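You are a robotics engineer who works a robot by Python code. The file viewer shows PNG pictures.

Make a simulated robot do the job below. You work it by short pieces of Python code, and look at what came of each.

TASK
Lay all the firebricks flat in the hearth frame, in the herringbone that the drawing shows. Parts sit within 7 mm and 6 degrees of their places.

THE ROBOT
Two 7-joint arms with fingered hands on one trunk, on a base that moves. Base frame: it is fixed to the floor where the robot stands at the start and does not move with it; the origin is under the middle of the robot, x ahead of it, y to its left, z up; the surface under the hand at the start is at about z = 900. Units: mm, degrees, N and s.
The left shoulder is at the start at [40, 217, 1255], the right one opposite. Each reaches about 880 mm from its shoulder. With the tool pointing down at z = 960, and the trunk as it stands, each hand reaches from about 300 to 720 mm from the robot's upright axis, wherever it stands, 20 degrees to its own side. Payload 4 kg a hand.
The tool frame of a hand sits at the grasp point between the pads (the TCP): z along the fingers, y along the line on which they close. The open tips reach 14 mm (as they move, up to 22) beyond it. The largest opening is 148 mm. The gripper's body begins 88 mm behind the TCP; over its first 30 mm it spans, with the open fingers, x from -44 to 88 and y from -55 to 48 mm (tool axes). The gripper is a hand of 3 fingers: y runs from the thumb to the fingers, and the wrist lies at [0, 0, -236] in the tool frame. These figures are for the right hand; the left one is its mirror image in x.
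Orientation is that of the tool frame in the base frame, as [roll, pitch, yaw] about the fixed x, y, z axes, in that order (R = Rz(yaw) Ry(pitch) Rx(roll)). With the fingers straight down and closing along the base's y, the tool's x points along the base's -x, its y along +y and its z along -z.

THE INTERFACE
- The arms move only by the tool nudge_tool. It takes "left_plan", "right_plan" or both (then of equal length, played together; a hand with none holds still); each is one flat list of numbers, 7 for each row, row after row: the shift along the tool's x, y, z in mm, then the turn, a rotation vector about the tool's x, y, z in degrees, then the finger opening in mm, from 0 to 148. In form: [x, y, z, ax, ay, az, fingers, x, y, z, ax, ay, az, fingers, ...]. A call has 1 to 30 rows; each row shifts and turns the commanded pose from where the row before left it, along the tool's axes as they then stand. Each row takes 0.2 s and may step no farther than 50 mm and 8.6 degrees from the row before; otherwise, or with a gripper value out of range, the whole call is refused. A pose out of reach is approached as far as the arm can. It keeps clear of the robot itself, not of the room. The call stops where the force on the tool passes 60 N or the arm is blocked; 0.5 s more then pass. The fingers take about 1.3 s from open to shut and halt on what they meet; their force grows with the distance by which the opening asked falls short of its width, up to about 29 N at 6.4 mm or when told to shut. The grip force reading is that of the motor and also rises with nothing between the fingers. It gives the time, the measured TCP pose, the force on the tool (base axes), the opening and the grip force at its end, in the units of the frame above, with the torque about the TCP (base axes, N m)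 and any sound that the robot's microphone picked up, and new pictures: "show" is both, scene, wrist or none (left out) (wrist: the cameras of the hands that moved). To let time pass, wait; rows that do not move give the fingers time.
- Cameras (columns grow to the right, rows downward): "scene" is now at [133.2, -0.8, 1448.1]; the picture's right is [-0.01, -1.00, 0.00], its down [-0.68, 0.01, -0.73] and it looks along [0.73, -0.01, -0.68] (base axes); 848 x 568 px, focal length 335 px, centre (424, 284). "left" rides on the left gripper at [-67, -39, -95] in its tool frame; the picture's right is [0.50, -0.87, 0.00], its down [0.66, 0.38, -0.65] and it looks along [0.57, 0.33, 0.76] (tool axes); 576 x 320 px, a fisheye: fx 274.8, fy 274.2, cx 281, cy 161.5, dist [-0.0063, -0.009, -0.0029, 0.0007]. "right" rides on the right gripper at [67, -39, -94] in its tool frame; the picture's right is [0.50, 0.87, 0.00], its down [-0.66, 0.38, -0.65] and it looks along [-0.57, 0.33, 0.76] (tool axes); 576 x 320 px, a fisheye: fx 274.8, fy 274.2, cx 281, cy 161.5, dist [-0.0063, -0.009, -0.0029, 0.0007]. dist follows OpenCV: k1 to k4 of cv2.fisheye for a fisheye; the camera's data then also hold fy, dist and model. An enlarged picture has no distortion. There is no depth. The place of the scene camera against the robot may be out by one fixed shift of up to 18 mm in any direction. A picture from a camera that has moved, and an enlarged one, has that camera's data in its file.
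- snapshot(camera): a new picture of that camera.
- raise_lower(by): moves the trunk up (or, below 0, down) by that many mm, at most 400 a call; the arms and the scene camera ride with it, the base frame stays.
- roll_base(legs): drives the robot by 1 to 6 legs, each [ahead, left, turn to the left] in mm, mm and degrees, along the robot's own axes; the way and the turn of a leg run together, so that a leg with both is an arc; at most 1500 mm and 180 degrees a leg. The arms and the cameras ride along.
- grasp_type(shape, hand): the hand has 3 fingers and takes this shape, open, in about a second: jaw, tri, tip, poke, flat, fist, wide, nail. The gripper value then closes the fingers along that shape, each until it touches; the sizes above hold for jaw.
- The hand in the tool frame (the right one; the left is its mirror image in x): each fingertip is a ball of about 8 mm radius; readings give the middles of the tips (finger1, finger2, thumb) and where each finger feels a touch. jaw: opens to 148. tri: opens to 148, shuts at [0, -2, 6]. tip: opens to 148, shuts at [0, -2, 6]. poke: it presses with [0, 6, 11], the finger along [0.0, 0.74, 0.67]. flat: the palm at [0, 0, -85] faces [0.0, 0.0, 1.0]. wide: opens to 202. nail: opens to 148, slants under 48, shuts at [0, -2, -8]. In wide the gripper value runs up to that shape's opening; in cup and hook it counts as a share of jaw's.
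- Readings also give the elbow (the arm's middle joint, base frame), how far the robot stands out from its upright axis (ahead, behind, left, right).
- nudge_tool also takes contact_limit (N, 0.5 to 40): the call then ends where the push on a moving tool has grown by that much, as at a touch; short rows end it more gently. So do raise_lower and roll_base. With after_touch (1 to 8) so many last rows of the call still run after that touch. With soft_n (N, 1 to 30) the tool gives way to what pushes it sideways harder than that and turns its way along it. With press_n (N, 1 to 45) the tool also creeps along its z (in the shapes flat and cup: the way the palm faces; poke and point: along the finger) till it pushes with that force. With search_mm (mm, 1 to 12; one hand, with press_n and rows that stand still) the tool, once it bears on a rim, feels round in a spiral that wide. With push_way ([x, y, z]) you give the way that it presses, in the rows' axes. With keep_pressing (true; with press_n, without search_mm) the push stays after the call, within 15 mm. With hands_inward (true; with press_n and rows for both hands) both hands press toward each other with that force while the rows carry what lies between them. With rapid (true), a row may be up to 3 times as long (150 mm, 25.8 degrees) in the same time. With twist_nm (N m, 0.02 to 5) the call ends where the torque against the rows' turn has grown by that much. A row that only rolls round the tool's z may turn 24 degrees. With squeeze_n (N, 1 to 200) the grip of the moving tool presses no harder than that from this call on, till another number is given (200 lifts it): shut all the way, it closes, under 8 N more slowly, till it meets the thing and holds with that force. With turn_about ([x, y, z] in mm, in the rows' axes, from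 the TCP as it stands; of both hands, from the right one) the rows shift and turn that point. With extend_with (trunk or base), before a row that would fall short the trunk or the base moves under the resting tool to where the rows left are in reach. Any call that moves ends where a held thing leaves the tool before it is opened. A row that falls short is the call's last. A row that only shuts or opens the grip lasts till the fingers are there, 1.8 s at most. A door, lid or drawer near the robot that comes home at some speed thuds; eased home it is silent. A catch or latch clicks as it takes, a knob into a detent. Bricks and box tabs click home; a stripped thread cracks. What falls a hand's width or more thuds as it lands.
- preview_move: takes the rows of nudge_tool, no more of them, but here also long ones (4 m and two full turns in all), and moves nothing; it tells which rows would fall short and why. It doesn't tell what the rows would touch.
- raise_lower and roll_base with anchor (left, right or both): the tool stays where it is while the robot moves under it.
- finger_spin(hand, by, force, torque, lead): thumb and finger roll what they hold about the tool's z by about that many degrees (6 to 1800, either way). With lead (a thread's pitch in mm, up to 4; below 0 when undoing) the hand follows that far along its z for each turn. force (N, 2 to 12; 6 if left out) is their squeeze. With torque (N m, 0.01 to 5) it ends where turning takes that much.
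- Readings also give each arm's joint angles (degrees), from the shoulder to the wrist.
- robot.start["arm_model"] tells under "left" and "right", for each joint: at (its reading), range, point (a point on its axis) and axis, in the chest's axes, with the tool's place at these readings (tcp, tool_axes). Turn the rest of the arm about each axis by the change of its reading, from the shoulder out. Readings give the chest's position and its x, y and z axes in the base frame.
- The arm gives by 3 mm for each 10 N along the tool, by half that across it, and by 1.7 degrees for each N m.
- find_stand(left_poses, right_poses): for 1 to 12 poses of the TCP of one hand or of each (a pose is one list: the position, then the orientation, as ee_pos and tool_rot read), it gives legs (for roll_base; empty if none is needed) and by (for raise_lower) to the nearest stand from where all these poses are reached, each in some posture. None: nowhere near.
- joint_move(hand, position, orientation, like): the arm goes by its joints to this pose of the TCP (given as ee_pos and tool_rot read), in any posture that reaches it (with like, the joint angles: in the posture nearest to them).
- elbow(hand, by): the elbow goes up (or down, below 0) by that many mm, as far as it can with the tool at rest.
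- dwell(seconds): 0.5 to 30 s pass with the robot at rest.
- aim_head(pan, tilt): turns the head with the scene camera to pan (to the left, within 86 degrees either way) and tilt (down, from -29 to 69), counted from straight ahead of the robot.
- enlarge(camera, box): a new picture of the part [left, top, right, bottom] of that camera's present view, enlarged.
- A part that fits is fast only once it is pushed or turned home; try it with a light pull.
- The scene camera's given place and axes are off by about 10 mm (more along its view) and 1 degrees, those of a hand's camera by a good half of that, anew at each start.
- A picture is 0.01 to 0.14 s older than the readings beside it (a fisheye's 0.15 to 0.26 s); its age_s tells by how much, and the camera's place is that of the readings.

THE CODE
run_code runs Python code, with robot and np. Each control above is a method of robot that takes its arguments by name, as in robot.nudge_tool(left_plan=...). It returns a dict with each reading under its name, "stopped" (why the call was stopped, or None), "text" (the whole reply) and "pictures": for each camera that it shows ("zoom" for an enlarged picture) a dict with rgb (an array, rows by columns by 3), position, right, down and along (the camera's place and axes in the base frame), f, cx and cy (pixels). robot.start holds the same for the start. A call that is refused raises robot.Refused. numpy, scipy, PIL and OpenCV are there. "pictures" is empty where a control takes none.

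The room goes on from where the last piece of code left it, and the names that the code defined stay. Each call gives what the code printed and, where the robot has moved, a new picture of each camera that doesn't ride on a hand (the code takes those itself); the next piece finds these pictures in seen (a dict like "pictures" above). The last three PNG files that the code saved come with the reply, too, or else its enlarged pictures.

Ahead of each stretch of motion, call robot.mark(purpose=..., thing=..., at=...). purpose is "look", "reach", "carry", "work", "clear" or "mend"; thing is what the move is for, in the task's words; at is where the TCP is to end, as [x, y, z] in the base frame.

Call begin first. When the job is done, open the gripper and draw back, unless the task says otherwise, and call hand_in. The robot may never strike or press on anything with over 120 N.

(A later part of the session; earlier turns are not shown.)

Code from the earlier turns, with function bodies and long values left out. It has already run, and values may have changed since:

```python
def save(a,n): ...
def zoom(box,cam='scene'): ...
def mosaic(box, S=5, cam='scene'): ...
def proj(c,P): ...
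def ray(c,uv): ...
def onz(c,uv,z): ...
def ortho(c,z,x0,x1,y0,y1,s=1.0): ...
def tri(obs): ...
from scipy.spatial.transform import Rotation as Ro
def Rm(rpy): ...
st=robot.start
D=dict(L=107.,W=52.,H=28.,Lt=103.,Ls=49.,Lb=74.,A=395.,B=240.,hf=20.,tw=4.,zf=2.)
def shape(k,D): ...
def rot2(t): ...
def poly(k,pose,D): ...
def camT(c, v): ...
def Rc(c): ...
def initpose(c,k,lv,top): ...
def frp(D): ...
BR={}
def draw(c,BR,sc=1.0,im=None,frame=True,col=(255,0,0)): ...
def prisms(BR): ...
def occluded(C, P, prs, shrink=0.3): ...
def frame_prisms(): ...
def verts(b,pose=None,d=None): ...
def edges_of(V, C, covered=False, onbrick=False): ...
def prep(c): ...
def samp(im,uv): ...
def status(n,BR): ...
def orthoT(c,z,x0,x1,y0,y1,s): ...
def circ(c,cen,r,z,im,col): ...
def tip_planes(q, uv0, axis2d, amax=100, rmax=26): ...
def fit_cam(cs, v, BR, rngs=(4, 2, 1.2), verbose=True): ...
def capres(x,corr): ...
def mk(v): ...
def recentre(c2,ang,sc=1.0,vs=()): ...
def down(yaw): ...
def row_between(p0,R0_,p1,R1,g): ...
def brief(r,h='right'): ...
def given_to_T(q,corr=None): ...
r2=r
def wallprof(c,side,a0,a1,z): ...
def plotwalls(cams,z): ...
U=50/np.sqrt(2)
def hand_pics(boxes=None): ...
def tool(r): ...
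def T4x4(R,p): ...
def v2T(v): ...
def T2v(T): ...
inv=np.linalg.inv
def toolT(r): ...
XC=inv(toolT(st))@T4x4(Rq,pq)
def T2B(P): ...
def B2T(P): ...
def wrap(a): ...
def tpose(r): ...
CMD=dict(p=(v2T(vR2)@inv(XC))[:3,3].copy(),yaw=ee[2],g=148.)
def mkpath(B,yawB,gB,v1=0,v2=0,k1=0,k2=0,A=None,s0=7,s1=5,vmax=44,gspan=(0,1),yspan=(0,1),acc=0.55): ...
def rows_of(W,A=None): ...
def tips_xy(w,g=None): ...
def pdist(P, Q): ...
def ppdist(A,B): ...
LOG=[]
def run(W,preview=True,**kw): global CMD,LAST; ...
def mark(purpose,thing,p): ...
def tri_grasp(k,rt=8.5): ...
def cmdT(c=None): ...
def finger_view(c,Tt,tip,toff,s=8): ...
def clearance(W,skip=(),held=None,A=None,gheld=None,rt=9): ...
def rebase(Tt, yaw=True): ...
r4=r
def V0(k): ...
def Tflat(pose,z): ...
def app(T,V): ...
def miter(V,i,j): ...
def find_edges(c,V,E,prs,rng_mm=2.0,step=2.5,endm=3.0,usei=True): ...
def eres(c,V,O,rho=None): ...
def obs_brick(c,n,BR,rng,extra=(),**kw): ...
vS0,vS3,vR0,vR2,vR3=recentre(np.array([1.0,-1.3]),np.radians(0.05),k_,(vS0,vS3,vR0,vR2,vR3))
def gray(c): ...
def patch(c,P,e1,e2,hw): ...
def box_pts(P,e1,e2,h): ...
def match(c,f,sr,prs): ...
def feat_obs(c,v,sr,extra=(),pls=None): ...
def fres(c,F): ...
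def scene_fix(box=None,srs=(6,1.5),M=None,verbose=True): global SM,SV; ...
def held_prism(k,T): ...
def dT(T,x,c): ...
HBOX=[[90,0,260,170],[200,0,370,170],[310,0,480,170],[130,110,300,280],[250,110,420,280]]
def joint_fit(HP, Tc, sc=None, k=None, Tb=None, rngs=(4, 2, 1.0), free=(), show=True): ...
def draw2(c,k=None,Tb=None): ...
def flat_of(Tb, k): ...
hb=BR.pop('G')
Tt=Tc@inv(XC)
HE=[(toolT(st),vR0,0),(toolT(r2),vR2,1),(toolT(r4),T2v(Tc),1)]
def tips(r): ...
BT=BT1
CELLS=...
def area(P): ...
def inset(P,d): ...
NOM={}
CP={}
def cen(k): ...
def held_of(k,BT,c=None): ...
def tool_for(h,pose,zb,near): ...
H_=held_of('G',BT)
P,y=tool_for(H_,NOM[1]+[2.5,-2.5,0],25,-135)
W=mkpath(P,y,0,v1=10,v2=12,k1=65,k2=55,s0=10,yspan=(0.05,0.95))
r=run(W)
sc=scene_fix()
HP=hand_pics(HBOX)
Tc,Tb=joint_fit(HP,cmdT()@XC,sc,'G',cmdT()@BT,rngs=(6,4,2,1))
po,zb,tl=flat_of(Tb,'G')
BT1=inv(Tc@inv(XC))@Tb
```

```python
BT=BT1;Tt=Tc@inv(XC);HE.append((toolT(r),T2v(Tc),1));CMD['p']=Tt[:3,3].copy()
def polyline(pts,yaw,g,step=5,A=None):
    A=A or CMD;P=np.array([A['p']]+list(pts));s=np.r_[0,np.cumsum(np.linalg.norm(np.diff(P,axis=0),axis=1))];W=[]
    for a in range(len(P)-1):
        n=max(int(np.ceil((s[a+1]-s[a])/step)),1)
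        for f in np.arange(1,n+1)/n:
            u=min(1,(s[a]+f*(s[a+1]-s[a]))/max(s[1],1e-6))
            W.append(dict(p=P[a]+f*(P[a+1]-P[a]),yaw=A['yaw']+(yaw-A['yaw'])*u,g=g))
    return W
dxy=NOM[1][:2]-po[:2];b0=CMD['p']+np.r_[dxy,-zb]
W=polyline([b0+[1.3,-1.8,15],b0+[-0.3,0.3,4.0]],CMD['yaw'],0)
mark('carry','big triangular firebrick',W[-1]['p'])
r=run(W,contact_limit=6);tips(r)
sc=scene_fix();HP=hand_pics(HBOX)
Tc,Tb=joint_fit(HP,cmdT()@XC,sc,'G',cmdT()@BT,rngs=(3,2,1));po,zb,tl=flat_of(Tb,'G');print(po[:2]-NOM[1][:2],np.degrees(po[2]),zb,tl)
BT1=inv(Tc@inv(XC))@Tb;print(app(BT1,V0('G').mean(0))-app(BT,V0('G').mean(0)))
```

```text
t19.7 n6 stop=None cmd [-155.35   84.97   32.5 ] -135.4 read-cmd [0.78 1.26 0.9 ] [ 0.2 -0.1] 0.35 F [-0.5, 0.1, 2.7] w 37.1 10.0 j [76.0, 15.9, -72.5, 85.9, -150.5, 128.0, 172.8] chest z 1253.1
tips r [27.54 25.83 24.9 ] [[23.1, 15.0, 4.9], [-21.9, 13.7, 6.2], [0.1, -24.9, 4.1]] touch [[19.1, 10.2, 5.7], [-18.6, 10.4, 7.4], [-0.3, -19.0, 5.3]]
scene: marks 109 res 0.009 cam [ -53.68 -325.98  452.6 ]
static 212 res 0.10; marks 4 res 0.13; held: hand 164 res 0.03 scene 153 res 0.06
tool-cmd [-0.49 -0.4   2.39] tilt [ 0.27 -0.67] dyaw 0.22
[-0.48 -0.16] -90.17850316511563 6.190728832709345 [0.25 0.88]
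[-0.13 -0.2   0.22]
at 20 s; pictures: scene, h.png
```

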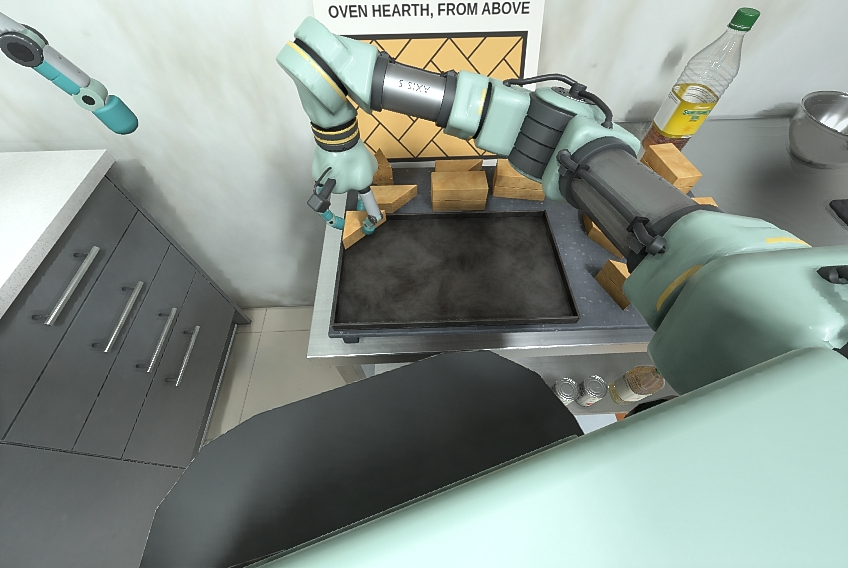

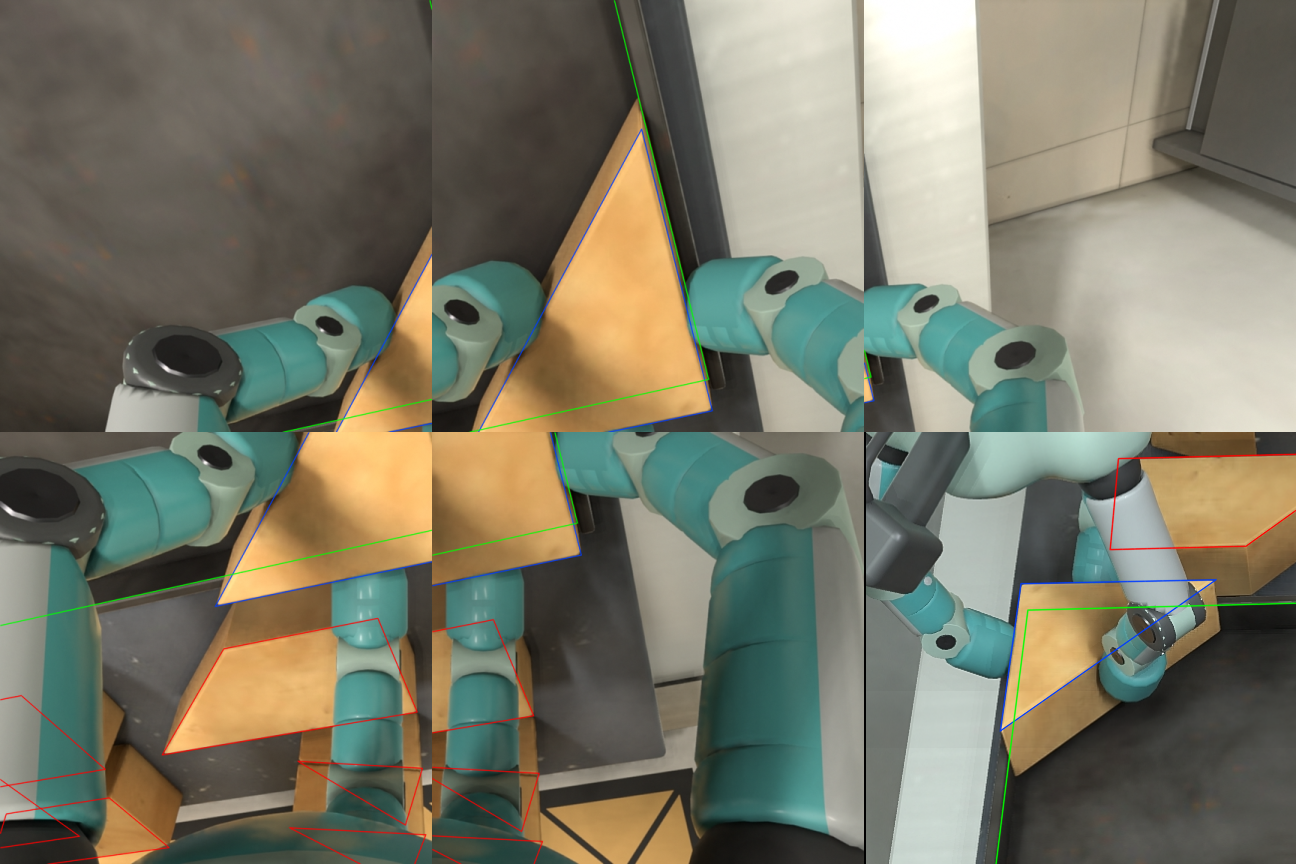

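```python
Tt=Tc@inv(XC);po0=po.copy()
mark('clear','big triangular firebrick',CMD['p'])
r=run([dict(CMD,g=45.)]);tips(r)
sc=scene_fix();HP=hand_pics(HBOX)
Tc,Tb=joint_fit(HP,Tc,sc,'G',Tb,rngs=(3,2,1));po,zb,tl=flat_of(Tb,'G');print(po[:2]-NOM[1][:2],np.degrees(po[2]),zb,tl)
```

```text
t21.2 n1 stop=None cmd [-155.35   84.97   32.5 ] -135.4 read-cmd [-0.51  1.39 -1.7 ] [ 0.3 -0.1] 0.15 F [-0.4, 0.8, 0.1] w 45.1 0.0 j [75.9, 15.9, -72.5, 85.9, -150.4, 128.0, 172.8] chest z 1253.3
tips r [29.57 31.25 27.6 ] [[25.0, 15.8, 6.0], [-26.6, 16.4, 5.8], [0.3, -27.6, 4.7]] touch None
scene: marks 108 res 0.009 cam [ -53.93 -325.9   452.49]
static 216 res 0.09; marks 4 res 0.16; held: hand 206 res 0.04 scene 157 res 0.06
tool-cmd [-0.75 -0.7   1.07] tilt [ 0.3  -0.64] dyaw 0.23
[-0.6 -1.7] -90.12495579426366 4.127687150028111 [-0.09 -0.13]
at 21 s; pictures: scene, h.png
```

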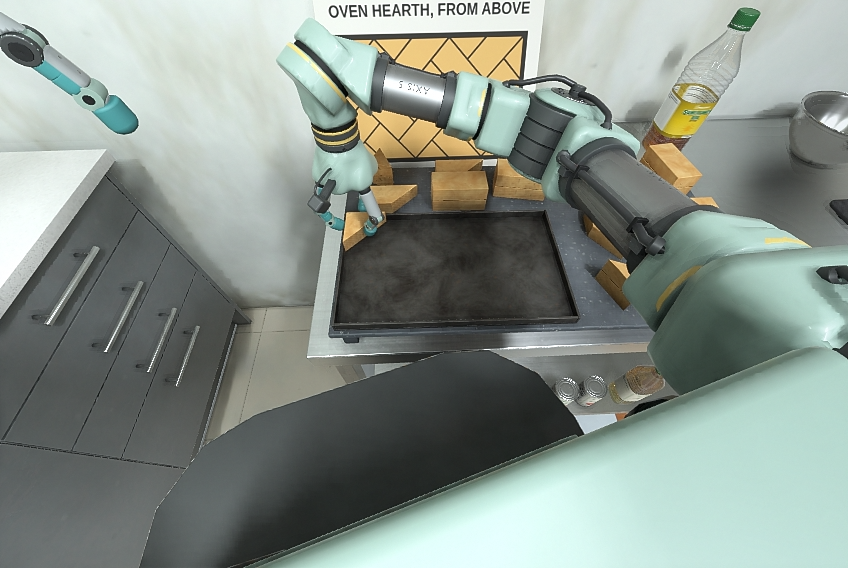

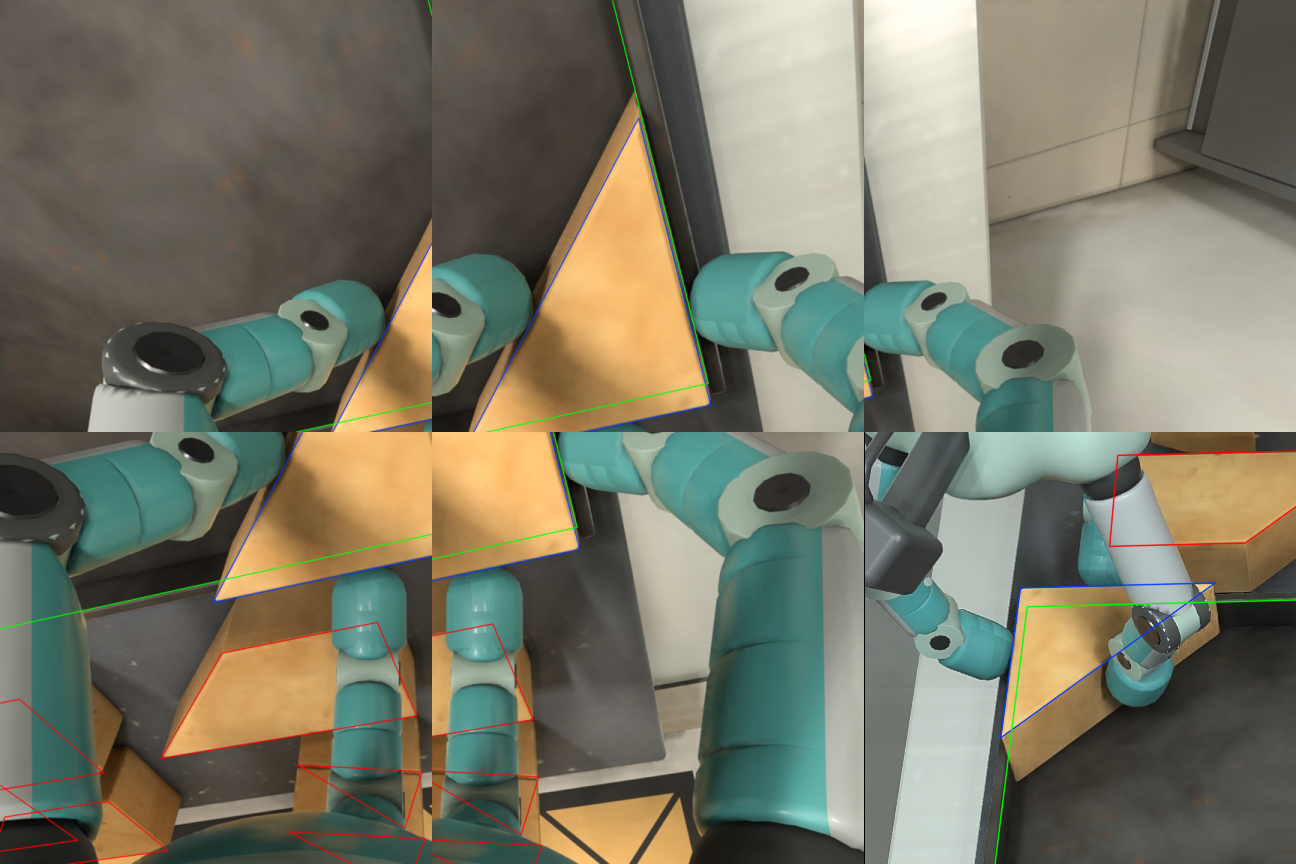

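```python
def laid(i,k,pose): BR['p%d'%i]=dict(k=k,pose=np.array(pose),z=4.1,lv=None,laid=True)
laid(1,'G',po)
OFF=np.zeros(3);ERR=[]
def rebase(Tc,tag=''):
    # OFF: sum of the shifts put on CMD, so CMD-OFF is the raw commanded pose
    global OFF
    Tt=Tc@inv(XC);OFF=OFF+Tt[:3,3]-CMD['p'];CMD['p']=Tt[:3,3].copy();e=Ro.from_matrix(Tt[:3,:3]).as_euler('xyz',degrees=True)
    ERR.append(dict(p=CMD['p'].copy(),off=OFF.copy(),yaw=CMD['yaw'],dyaw=wrap(e[2]-CMD['yaw']),tilt=np.degrees(Tt[:2,2]),tag=tag,read=tpose(LAST)[0],T=Tt.copy(),j=LAST['right_joint angles']))
    print('off',OFF)
rebase(Tc,'place')
def grasp_of(n,c,a):
    b=BR[n];return b['pose'][:2]+rot2(b['pose'][2])@c,np.degrees(b['pose'][2])+a-90,b['z']+D['H']
c,a,rr=tri_grasp('S',5.5);gp,gy,zt=grasp_of('S1u',c,a);print(gp,gy,zt,rr)
W=mkpath(np.r_[gp,zt+17.5+8],gy,41,v1=14,v2=4,k1=45,k2=22,gspan=(0.2,0.8),yspan=(0.05,0.9))
print(len(W),clearance(W))
mark('reach','small triangular firebrick',W[-1]['p'])
r=run(W);tips(r)
sc=scene_fix();HP=hand_pics(HBOX)
Tc,_=joint_fit(HP,cmdT()@XC,sc,rngs=(6,4,2,1),free=['p1'])
print(BR['p1']['pose'][:2]-NOM[1][:2],np.degrees(BR['p1']['pose'][2]))
```

```text
off [-0.75 -0.7   1.07]
[-122.81  219.64] -67.88338975531155 50.37719550869293 19.83768107580637
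12 [(0.1, 'tip-p1'), (7.8, 'tip-p1'), (21.4, 'tip-p1'), (31.4, 'tip-p1'), (37.2, 'tip-p1'), (42.1, 'tip-p1'), (36.8, 'tip-S1u'), (31.4, 'tip-S1u'), (26.0, 'tip-S1u'), (24.4, 'tip-S1u'), (21.3, 'tip-S1u'), (14.9, 'tip-S1u')]
t24.6 n12 stop=None cmd [-122.81  219.64   75.88] -67.9 read-cmd [ 1.51  4.42 -1.88] [0. 0.] 0.18 F [-0.8, 0.0, -0.2] w 41.6 0.0 j [90.1, 11.8, -86.3, 47.8, -129.7, 113.3, 83.5] chest z 1253.3
tips r [29.29 28.02 29.6 ] [[24.6, 15.9, 6.3], [-24.1, 14.3, 5.5], [0.5, -29.6, 6.0]] touch None
scene: marks 116 res 0.009 cam [ -53.86 -325.42  452.49]
static 400 res 0.05; marks 3 res 0.34
tool-cmd [ 1.74  1.18 -0.82] tilt [0.05 0.09] dyaw 0.07
[-0.63 -1.69] -90.12441713255218
at 25 s; pictures: scene, h.png
```

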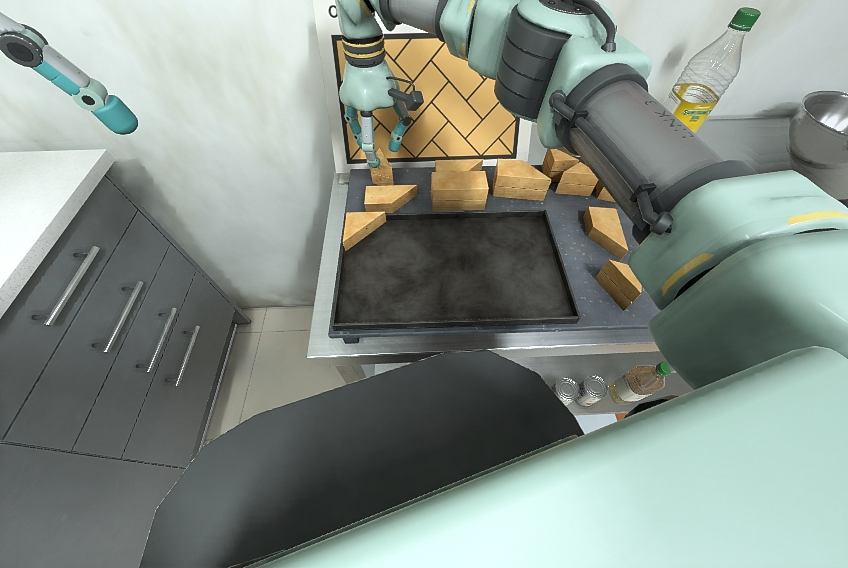

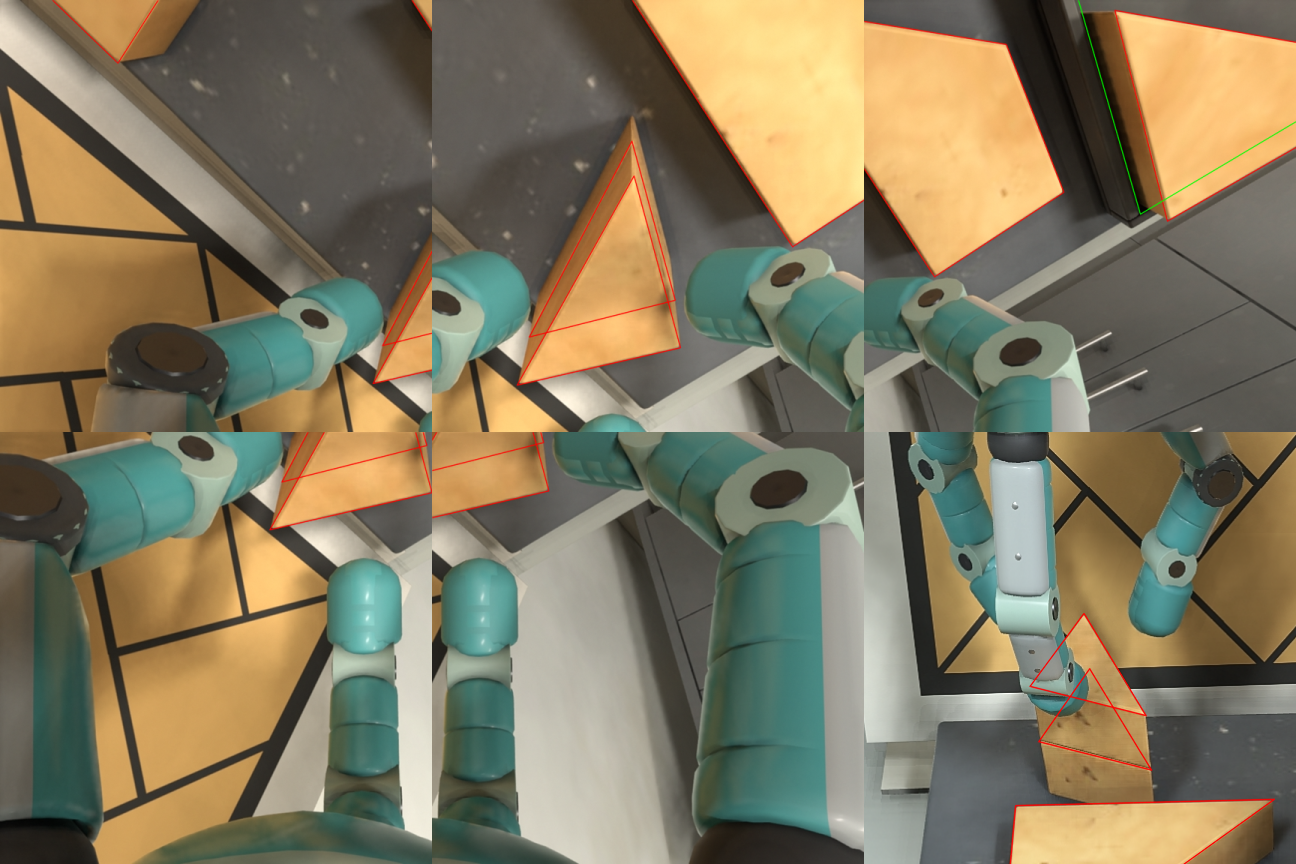

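```python
rebase(Tc,'hoverpick')
def descend_pick(n,gp,gy,zt,g,d=3.3,sq=8):
    W=mkpath(np.r_[gp,zt+6-d],gy,g,v2=min(12,max(CMD['p'][2]-(zt+6-d)-6,0)),s0=7,s1=5,vmax=14)
    print(len(W),clearance(W,skip=[n])[-1]);r=run(W)
    if r['stopped'] is None and abs(r['right_force'][2])<4: r=run([dict(CMD,g=0.)],squeeze_n=sq);tips(r)
    else: raise RuntimeError('touch')
    return r
def measure_grip(n):
    global hb,BT,Tc,Tb,sc,HP,K
    hb=BR.pop(n);K=hb['k'];Tb=Tflat(hb['pose'],hb['z']);sc=scene_fix();HP=hand_pics(HBOX)
    Tc,Tb=joint_fit(HP,cmdT()@XC,sc,K,Tb,rngs=(4,3,2,1));po,zb,tl=flat_of(Tb,K);Tt=Tc@inv(XC);BT=inv(Tt)@Tb
    c=cen(K);print('brick moved',po[:2]+rot2(po[2])@c-hb['pose'][:2]-rot2(hb['pose'][2])@c,round(wrap(np.degrees(po[2]-hb['pose'][2])),2),'z',round(zb-hb['z'],2),'tilt',tl,'depth',round(zb+D['H']-(Tt[2,3]-6),2))
    rebase(Tc,'pick')
r=descend_pick('S1u',gp,gy,zt,41)
measure_grip('S1u')
```

```text
off [0.99 0.48 0.25]
3 (16.7, 'tip-S1l')
t25.7 n3 stop=None cmd [-122.81  219.64   53.08] -67.9 read-cmd [-0.55  0.55 -1.48] [-0.1 -0.1] 0.08 F [0.0, -0.2, -0.5] w 41.6 0.0 j [87.9, 11.9, -86.0, 48.6, -130.1, 111.2, 85.4] chest z 1253.3
t27.2 n1 stop=None cmd [-122.81  219.64   53.08] -67.9 read-cmd [-0.87  0.56 -1.88] [-0.1 -0.1] 0.08 F [0.0, -0.6, 0.0] w 25.0 8.0 j [87.9, 11.8, -86.0, 48.6, -130.1, 111.2, 85.4] chest z 1253.3
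tips r [19.9  18.18 19.7 ] [[17.2, 10.0, 6.3], [-15.5, 9.5, 5.7], [-0.2, -19.7, 5.6]] touch [[13.0, 6.3, 6.0], [-12.7, 6.3, 5.6], [0.4, -15.4, 5.6]]
scene: marks 112 res 0.007 cam [ -53.91 -325.16  452.45]
static 214 res 0.05; marks 3 res 0.17; held: hand 128 res 0.09 scene 77 res 0.07
tool-cmd [-0.61 -1.16 -0.84] tilt [ 0.21 -0.14] dyaw 0.03
brick moved [-0.99 -0.94] 0.47 z 0.09 tilt [-0.28  0.56] depth 4.23
off [ 0.38 -0.68 -0.59]
at 27 s; pictures: scene, h.png
```

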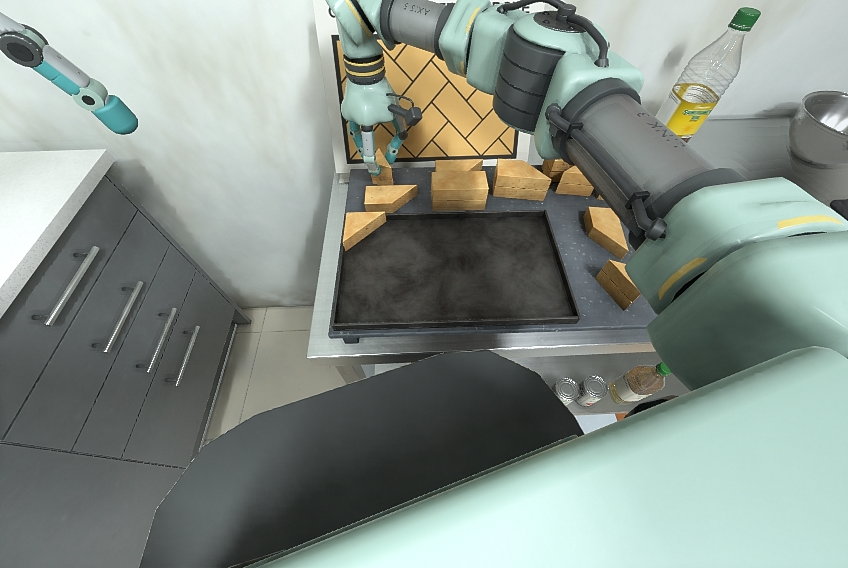

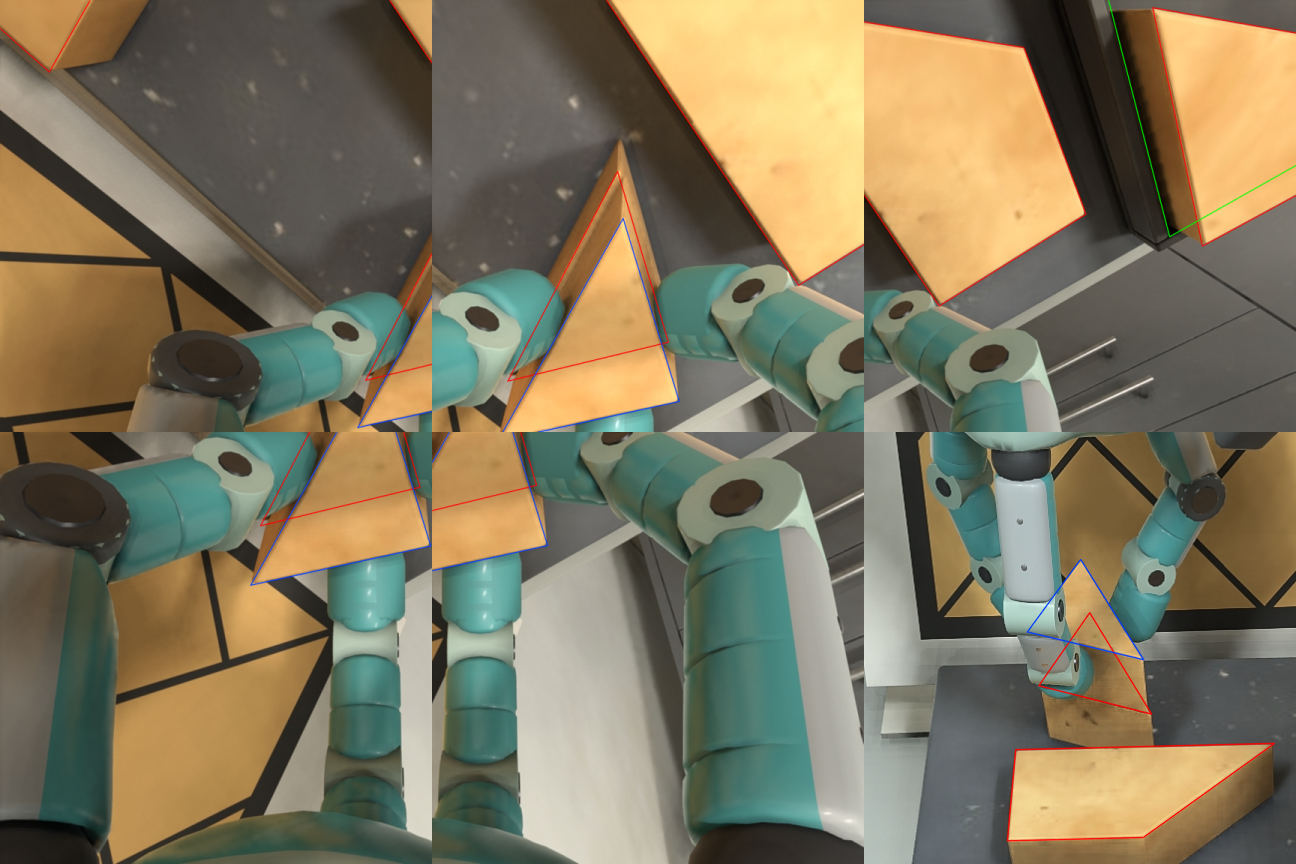

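```python
def gheld(): return 2*(np.linalg.norm(np.array(LAST['right_fingertips'])[:,:2],axis=1).mean()-8)
def report(tgt):
    global po,zb,tl,BT
    po,zb,tl=flat_of(Tb,K);c=cen(K);e=po[:2]+rot2(po[2])@c-tgt[:2]-rot2(tgt[2])@c
    B1=inv(Tc@inv(XC))@Tb;sl=app(B1,V0(K).mean(0))-app(BT,V0(K).mean(0));BT=B1
    print('brick-target',e,round(wrap(np.degrees(po[2]-tgt[2])),2),'bottom',round(zb,2),'tilt',tl,'slip',sl,'tcp z',round((Tc@inv(XC))[2,3],2))
def carry(tgt,off,zb_,near,name,v1=8,v2=8,k1=30,k2=30,go=True,free=(),**kw):
    global Tc,Tb,sc,HP
    h=held_of(K,BT);P,y=tool_for(h,tgt+np.r_[off,0],zb_,near)
    W=mkpath(P,y,0,v1=v1,v2=v2,k1=k1,k2=k2,**{**dict(yspan=(0.05,0.92)),**kw});cl=clearance(W,held=h,gheld=gheld());print(len(W),'yaw',round(y,1),cl)
    if not go: return
    mark('carry',name,P);r=run(W);tips(r)
    sc=scene_fix();HP=hand_pics(HBOX)
    Tc,Tb=joint_fit(HP,cmdT()@XC,sc,K,cmdT()@BT,rngs=(5,3,2,1),free=free);report(tgt);rebase(Tc,'hoverplace')
TG=NOM[3]+[0,0.3,0]
carry(TG,[0,-2.5],23,0,'small triangular firebrick',v1=10,k1=35,k2=60)
```

```text
12 yaw -0.4 [(3.6, 'brick-S1l'), (15.6, 'brick-S1l'), (28.6, 'brick-S1l'), (36.6, 'brick-S1l'), (40.8, 'brick-S1l'), (39.8, 'brick-F1u'), (34.2, 'brick-F1u'), (28.5, 'brick-F1u'), (25.5, 'brick-F1u'), (16.4, 'brick-p1'), (4.5, 'brick-p1'), (4.1, 'brick-p1')]
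t31.0 n12 stop=None cmd [-70.34  89.11  49.96] -0.4 read-cmd [ 0.17  3.84 -0.86] [-0.4 -0.2] 0.44 F [0.7, 1.0, -1.1] w 24.1 7.6 j [89.5, 30.5, -90.8, 97.1, -125.0, 108.1, 49.1] chest z 1251.3
tips r [19.98 20.38 19.7 ] [[17.3, 10.0, 5.1], [-17.7, 10.1, 6.0], [-0.2, -19.7, 5.6]] touch [[13.1, 5.6, 6.1], [-12.9, 6.0, 5.7], [0.3, -15.2, 6.2]]
scene: marks 121 res 0.01 cam [ -53.23 -325.67  450.93]
static 287 res 0.07; marks 14 res 0.08; held: hand 150 res 0.07 scene 92 res 0.07
tool-cmd [-0.01  2.23  0.14] tilt [ 0.08 -0.45] dyaw 0.34
brick-target [ 0.1  -0.37] -0.41 bottom 23.36 tilt [-0.53  0.22] slip [ 0.1  -0.01 -0.25] tcp z 50.1
off [ 0.37  1.56 -0.45]
at 31 s; pictures: scene, h.png
```

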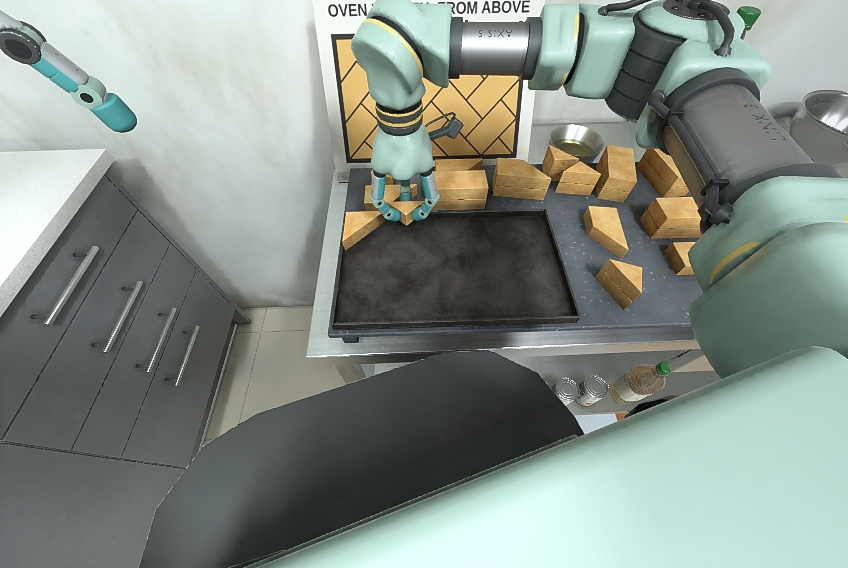

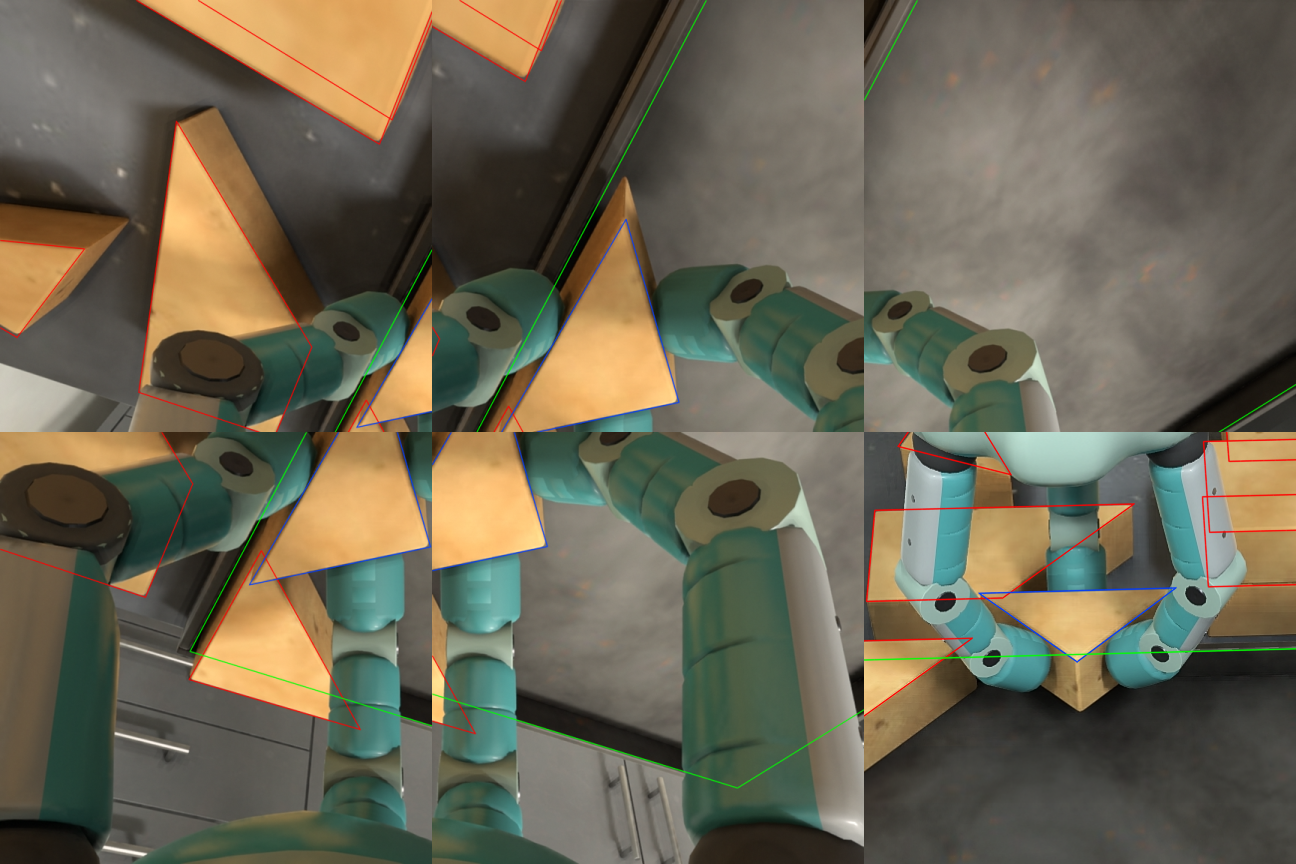

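```python
def lower(tgt,off1,z1,off2,ztcp,name,free=(),lim=6,step=5):
    # off1 at brick bottom z1, then off2 at the end (tcp height ztcp)
    global Tc,Tb,sc,HP
    h=held_of(K,BT);dy=wrap(np.degrees(tgt[2]-po[2]));y=CMD['yaw']+dy
    c=cen(K);cb=po[:2]+rot2(po[2])@c;ct=tgt[:2]+rot2(tgt[2])@c
    xy=ct+rot2(np.radians(dy))@(CMD['p'][:2]-cb)
    pts=[np.r_[xy+off1,CMD['p'][2]+z1-zb]] if z1 is not None else []
    W=polyline(pts+[np.r_[xy+off2,ztcp]],y,0,step)
    mark('carry',name,W[-1]['p']);r=run(W,contact_limit=lim);tips(r)
    if r['stopped'] is not None: CMD['p']=CMD['p']+(tpose(r)[0]-tpose(LOG[-2][1])[0]);CMD['yaw']=y
    sc=scene_fix();HP=hand_pics(HBOX)
    Tc,Tb=joint_fit(HP,cmdT()@XC,sc,K,cmdT()@BT,rngs=(3,2,1),free=free);report(tgt);rebase(Tc,'place')
    gaps()
def gaps():
    Q=poly(K,po,D);out={n:round(float(ppdist(Q,poly(b['k'],b['pose'],D))),2) for n,b in BR.items() if b.get('laid')}
    out={n:v for n,v in out.items() if v<6}
    for n,v in(('L',Q[:,0].min()+5*U),('R',5*U-Q[:,0].max()),('F',Q[:,1].min()+3*U),('B',3*U-Q[:,1].max())):
        if v<6: out[n]=round(float(v),2)
    print('gaps',out)
lower(TG,[0,-1.0],16,[0,0.3],36.0,'small triangular firebrick')
```

```text
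t32.3 n4 stop=None cmd [-70.43  92.02  36.  ] -0.0 read-cmd [-0.29  0.99  0.3 ] [-0.4 -0.3] 0.03 F [-0.1, -0.3, 0.0] w 24.1 8.0 j [88.0, 30.4, -91.2, 96.8, -125.8, 106.9, 49.5] chest z 1251.3
tips r [19.98 20.38 19.7 ] [[17.3, 10.0, 5.1], [-17.7, 10.1, 6.0], [-0.2, -19.7, 5.6]] touch [[13.0, 5.4, 5.8], [-12.4, 5.8, 6.5], [-0.5, -14.6, 6.7]]
scene: marks 117 res 0.01 cam [ -53.2  -325.66  450.93]
static 248 res 0.09; marks 11 res 0.16; held: hand 130 res 0.06 scene 99 res 0.07
tool-cmd [-0.43 -0.25  1.76] tilt [-0.02 -0.39] dyaw -0.02
brick-target [-0.86 -0.22] -0.33 bottom 10.37 tilt [-0.21  0.35] slip [-0.43  0.28  0.66] tcp z 37.76
off [-0.06  1.3   1.31]
gaps {'p1': 3.91, 'B': 0.44}
at 32 s; pictures: scene, h.png
```

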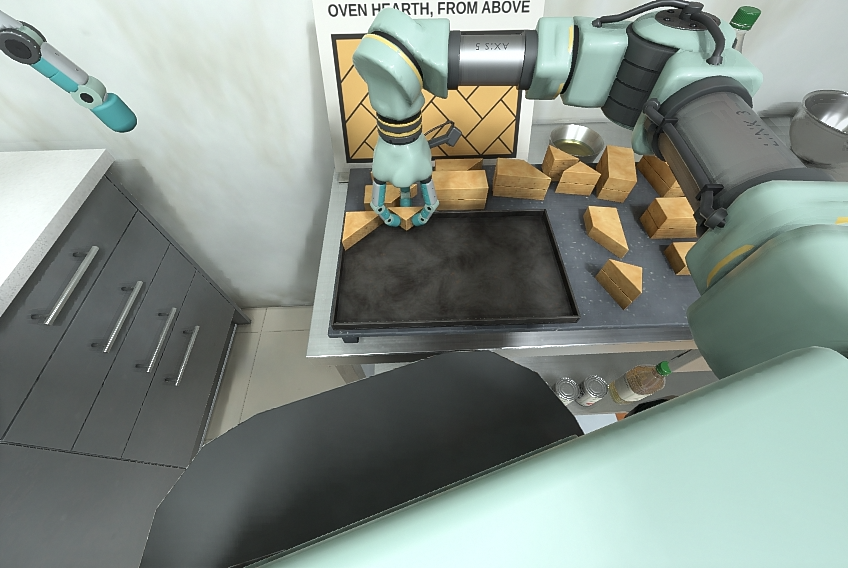

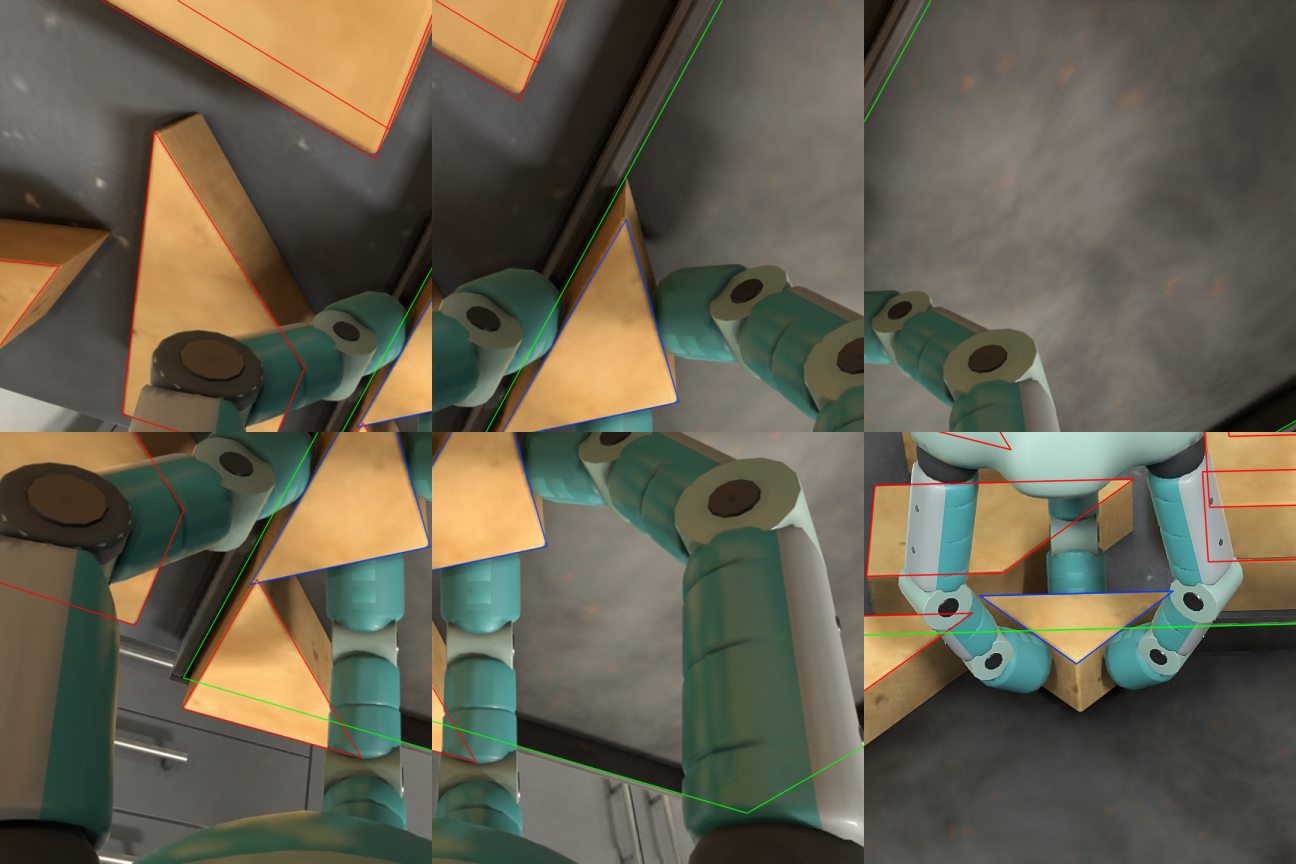

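```python
def release(i,g,tgt,name,free=(),**kw):
    global Tc,Tb,sc,HP
    p0=po.copy();z0=zb;c=cen(K)
    mark('clear',name,CMD['p']);r=run([dict(CMD,g=float(g))],**kw);tips(r)
    if 'sound' in r['text'].lower() or 'thud' in r['text']: print([l for l in r['text'].split('\n') if 'sound' in l.lower() or 'thud' in l])
    sc=scene_fix();HP=hand_pics(HBOX)
    Tc,Tb=joint_fit(HP,Tc,sc,K,Tflat(po,4.1),rngs=(3,2,1),free=free);p1,z1,t1=flat_of(Tb,K)
    cc=lambda p_:p_[:2]+rot2(p_[2])@c
    print('fell',round(z0-z1,1),'shift',cc(p1)-cc(p0),round(wrap(np.degrees(p1[2]-p0[2])),2),'z',round(z1,2),'tilt',t1)
    laid(i,K,p1);rebase(Tc,'open');status_laid([i]+[int(n[1:]) for n in free])
def status_laid(ids=None):
    for n,b in BR.items():
        if not b.get('laid'): continue
        i=int(n[1:])
        if ids and i not in ids: continue
        c=cen(b['k']);p_=b['pose'];t=NOM[i];da=wrap(np.degrees(p_[2]-t[2]))
        if b['k']=='F': da=wrap(2*da)/2
        print('  ',n,'off',p_[:2]+rot2(p_[2])@c-t[:2]-rot2(t[2])@c,round(da,2))
release(3,35,TG,'small triangular firebrick')
```

```text
t33.6 n1 stop=None cmd [-70.86  91.76  37.76] -0.0 read-cmd [ 0.14  1.24 -1.16] [-0.3 -0.2] 0.03 F [-0.1, 0.6, -0.2] w 34.7 0.0 j [88.0, 30.4, -91.1, 96.7, -125.7, 106.9, 49.5] chest z 1251.3
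tips r [25.64 25.64 24.6 ] [[22.1, 13.0, 5.5], [-22.1, 13.0, 6.3], [0.2, -24.6, 5.5]] touch None
scene: marks 118 res 0.009 cam [ -53.2  -325.77  450.96]
static 251 res 0.09; marks 10 res 0.13; held: hand 156 res 0.06 scene 121 res 0.07
tool-cmd [-0.16  0.23 -0.83] tilt [ 0.09 -0.44] dyaw -0.01
fell 6.4 shift [-0.    0.71] 0.15 z 3.93 tilt [-0.59 -1.19]
off [-0.23  1.54  0.48]
   p3 off [-0.87  0.78] -0.18
at 34 s; pictures: scene, h.png
```

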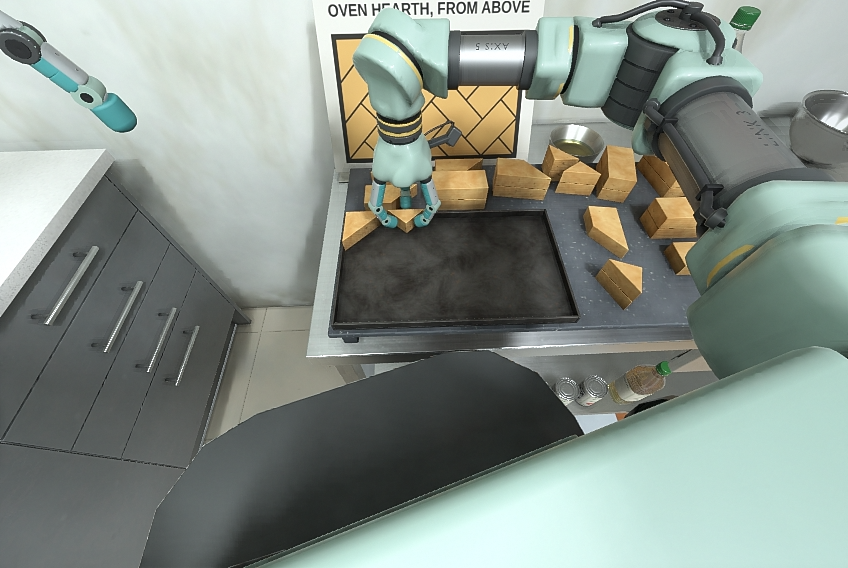

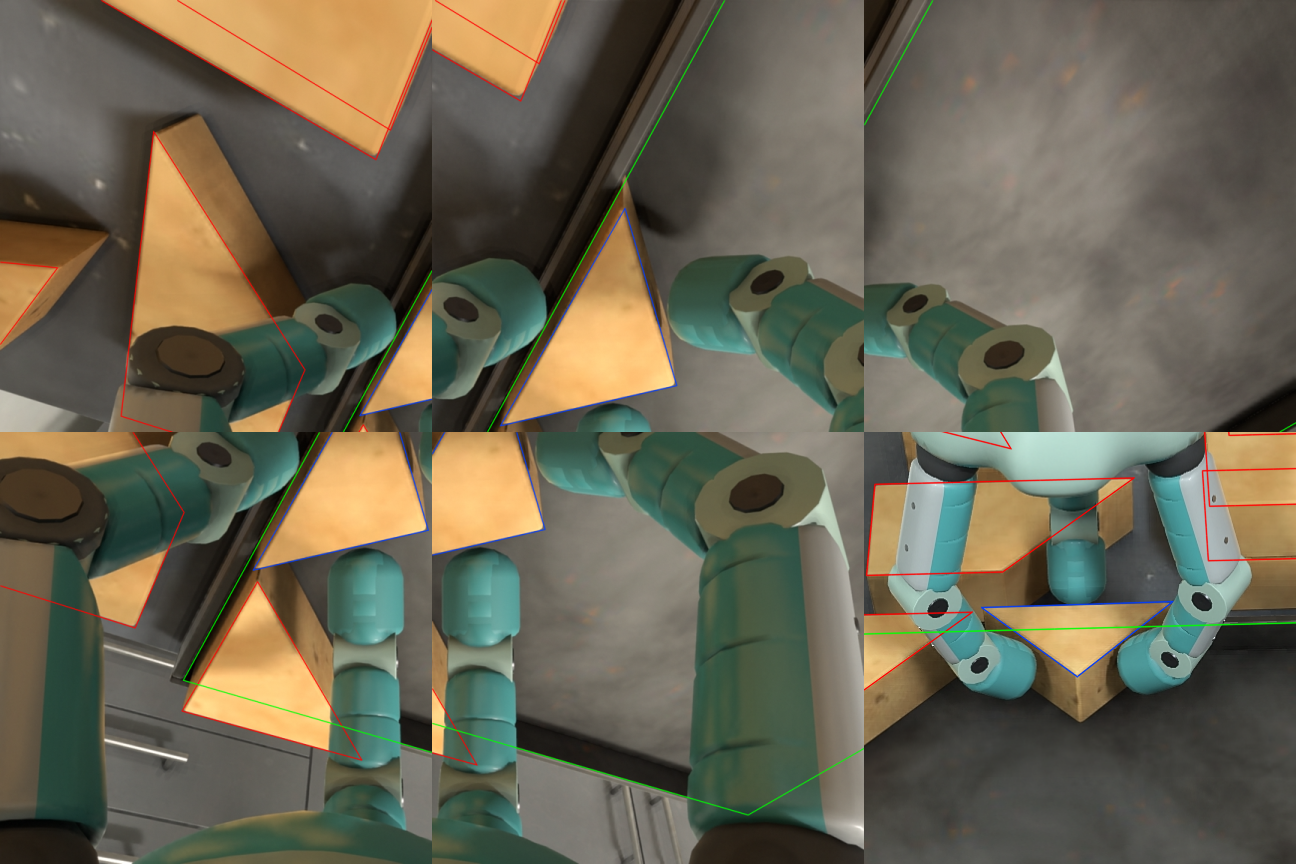

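```python
def hover_pick(n,c,a,g,name,near=None,v1=12,v2=4,k1=35,k2=25,h=8,go=True,free=(),**kw):
    global gp,gy,zt,Tc,sc,HP
    gp,gy,zt=grasp_of(n,np.array(c,float),a);near=gy if near is None else near;gy=near+wrap(gy-near)
    W=mkpath(np.r_[gp,zt+17.5+h],gy,g,v1=v1,v2=v2,k1=k1,k2=k2,**{**dict(gspan=(0.2,0.85),yspan=(0.05,0.92)),**kw})
    Wd=[dict(W[-1],p=np.r_[gp,zt+6-3])]
    print(len(W),'yaw',round(gy,1),clearance(W),'at grip: others',clearance(Wd,skip=[n],A=W[-1]),'own',np.round(pdist(tips_xy(Wd[0]),poly(BR[n]['k'],BR[n]['pose'],D)),1))
    if not go: return
    mark('reach',name,np.r_[gp,zt+3]);r=run(W)
    sc=scene_fix();HP=hand_pics(HBOX)
    Tc,_=joint_fit(HP,cmdT()@XC,sc,rngs=(5,3,2,1),free=free);rebase(Tc,'hoverpick');status_laid([int(n[1:]) for n in free if n[0]=='p'] or [0])
hover_pick('T3u',[41.6,13],90,86,'cut firebrick',k1=55,k2=25,go=False)
```

```text
11 yaw -9.4 [(2.6, 'tip-p3'), (10.3, 'tip-p3'), (21.5, 'tip-F1u'), (17.9, 'tip-F1u'), (23.2, 'tip-F1u'), (28.3, 'tip-F1u'), (29.9, 'tip-F1u'), (27.8, 'tip-F1u'), (24.1, 'tip-F1u'), (21.0, 'tip-T3u'), (14.2, 'tip-T3u')] at grip: others [(2.1, 'tip-F1u')] own [12.5 12.8 15.6]
at 34 s; pictures: none, as the robot has not moved
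```

```python
hover_pick('T3u',[41.6,12.5],90,86,'cut firebrick',k1=55,k2=25,free=['p1','p3'])
r=descend_pick('T3u',gp,gy,zt,86,d=3.8,sq=12)
measure_grip('T3u')
```

```text
11 yaw -9.4 [(2.6, 'tip-p3'), (10.3, 'tip-p3'), (21.5, 'tip-F1u'), (17.9, 'tip-F1u'), (23.1, 'tip-F1u'), (28.3, 'tip-F1u'), (29.9, 'tip-F1u'), (27.8, 'tip-F1u'), (24.1, 'tip-F1u'), (21.2, 'tip-T3u'), (14.4, 'tip-T3u')] at grip: others [(2.1, 'tip-F1u')] own [13.  13.3 15.1]
t36.9 n11 stop=None cmd [137.74 171.79  75.88] -9.4 read-cmd [ 1.02  3.35 -2.18] [-0.3  0.1] 0.36 F [-0.3, 0.9, 0.4] w 85.2 0.0 j [95.0, 53.6, -94.9, 89.1, -121.6, 108.1, 26.9] chest z 1252.5
scene: marks 140 res 0.009 cam [ -51.87 -325.77  450.96]
static 663 res 0.09; marks 44 res 0.12
tool-cmd [ 0.4   1.1  -1.68] tilt [-0.12 -0.15] dyaw 0.26
off [ 0.18  2.64 -1.2 ]
   p1 off [-0.66 -1.66] -0.15
   p3 off [-1.    0.57] 0.21
3 (1.7, 'tip-F1u')
t38.0 n3 stop=None cmd [137.74 171.79  52.58] -9.4 read-cmd [ 0.39 -0.08  1.42] [-0.2  0.1] 0.36 F [0.5, 0.3, -0.3] w 85.2 0.1 j [92.4, 53.7, -94.5, 89.8, -122.0, 105.6, 28.7] chest z 1252.5
t39.9 n1 stop=None cmd [137.74 171.79  52.58] -9.4 read-cmd [ 0.44 -0.59  1.32] [-0.3  0.1] 0.36 F [-1.2, 0.9, -0.5] w 60.6 6.2 j [92.4, 53.7, -94.5, 89.8, -122.0, 105.6, 28.7] chest z 1252.5
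tips r [30.29 33.48 46.1 ] [[25.4, 16.5, 7.3], [-28.6, 17.4, 5.8], [0.1, -46.1, 6.4]] touch [[25.2, 9.5, 6.9], None, [-0.9, -39.6, 6.0]]
scene: marks 141 res 0.009 cam [ -51.89 -326.03  450.98]
static 330 res 0.15; marks 28 res 0.08; held: hand 206 res 0.06 scene 95 res 0.06
tool-cmd [-1.41 -1.89  1.56] tilt [-0.12 -0.12] dyaw 0.24
brick moved [-0.01  0.67] 0.1 z 0.25 tilt [ 0.02 -0.21] depth 2.48
off [-1.24  0.75  0.36]
at 40 s; pictures: scene, h.png
```

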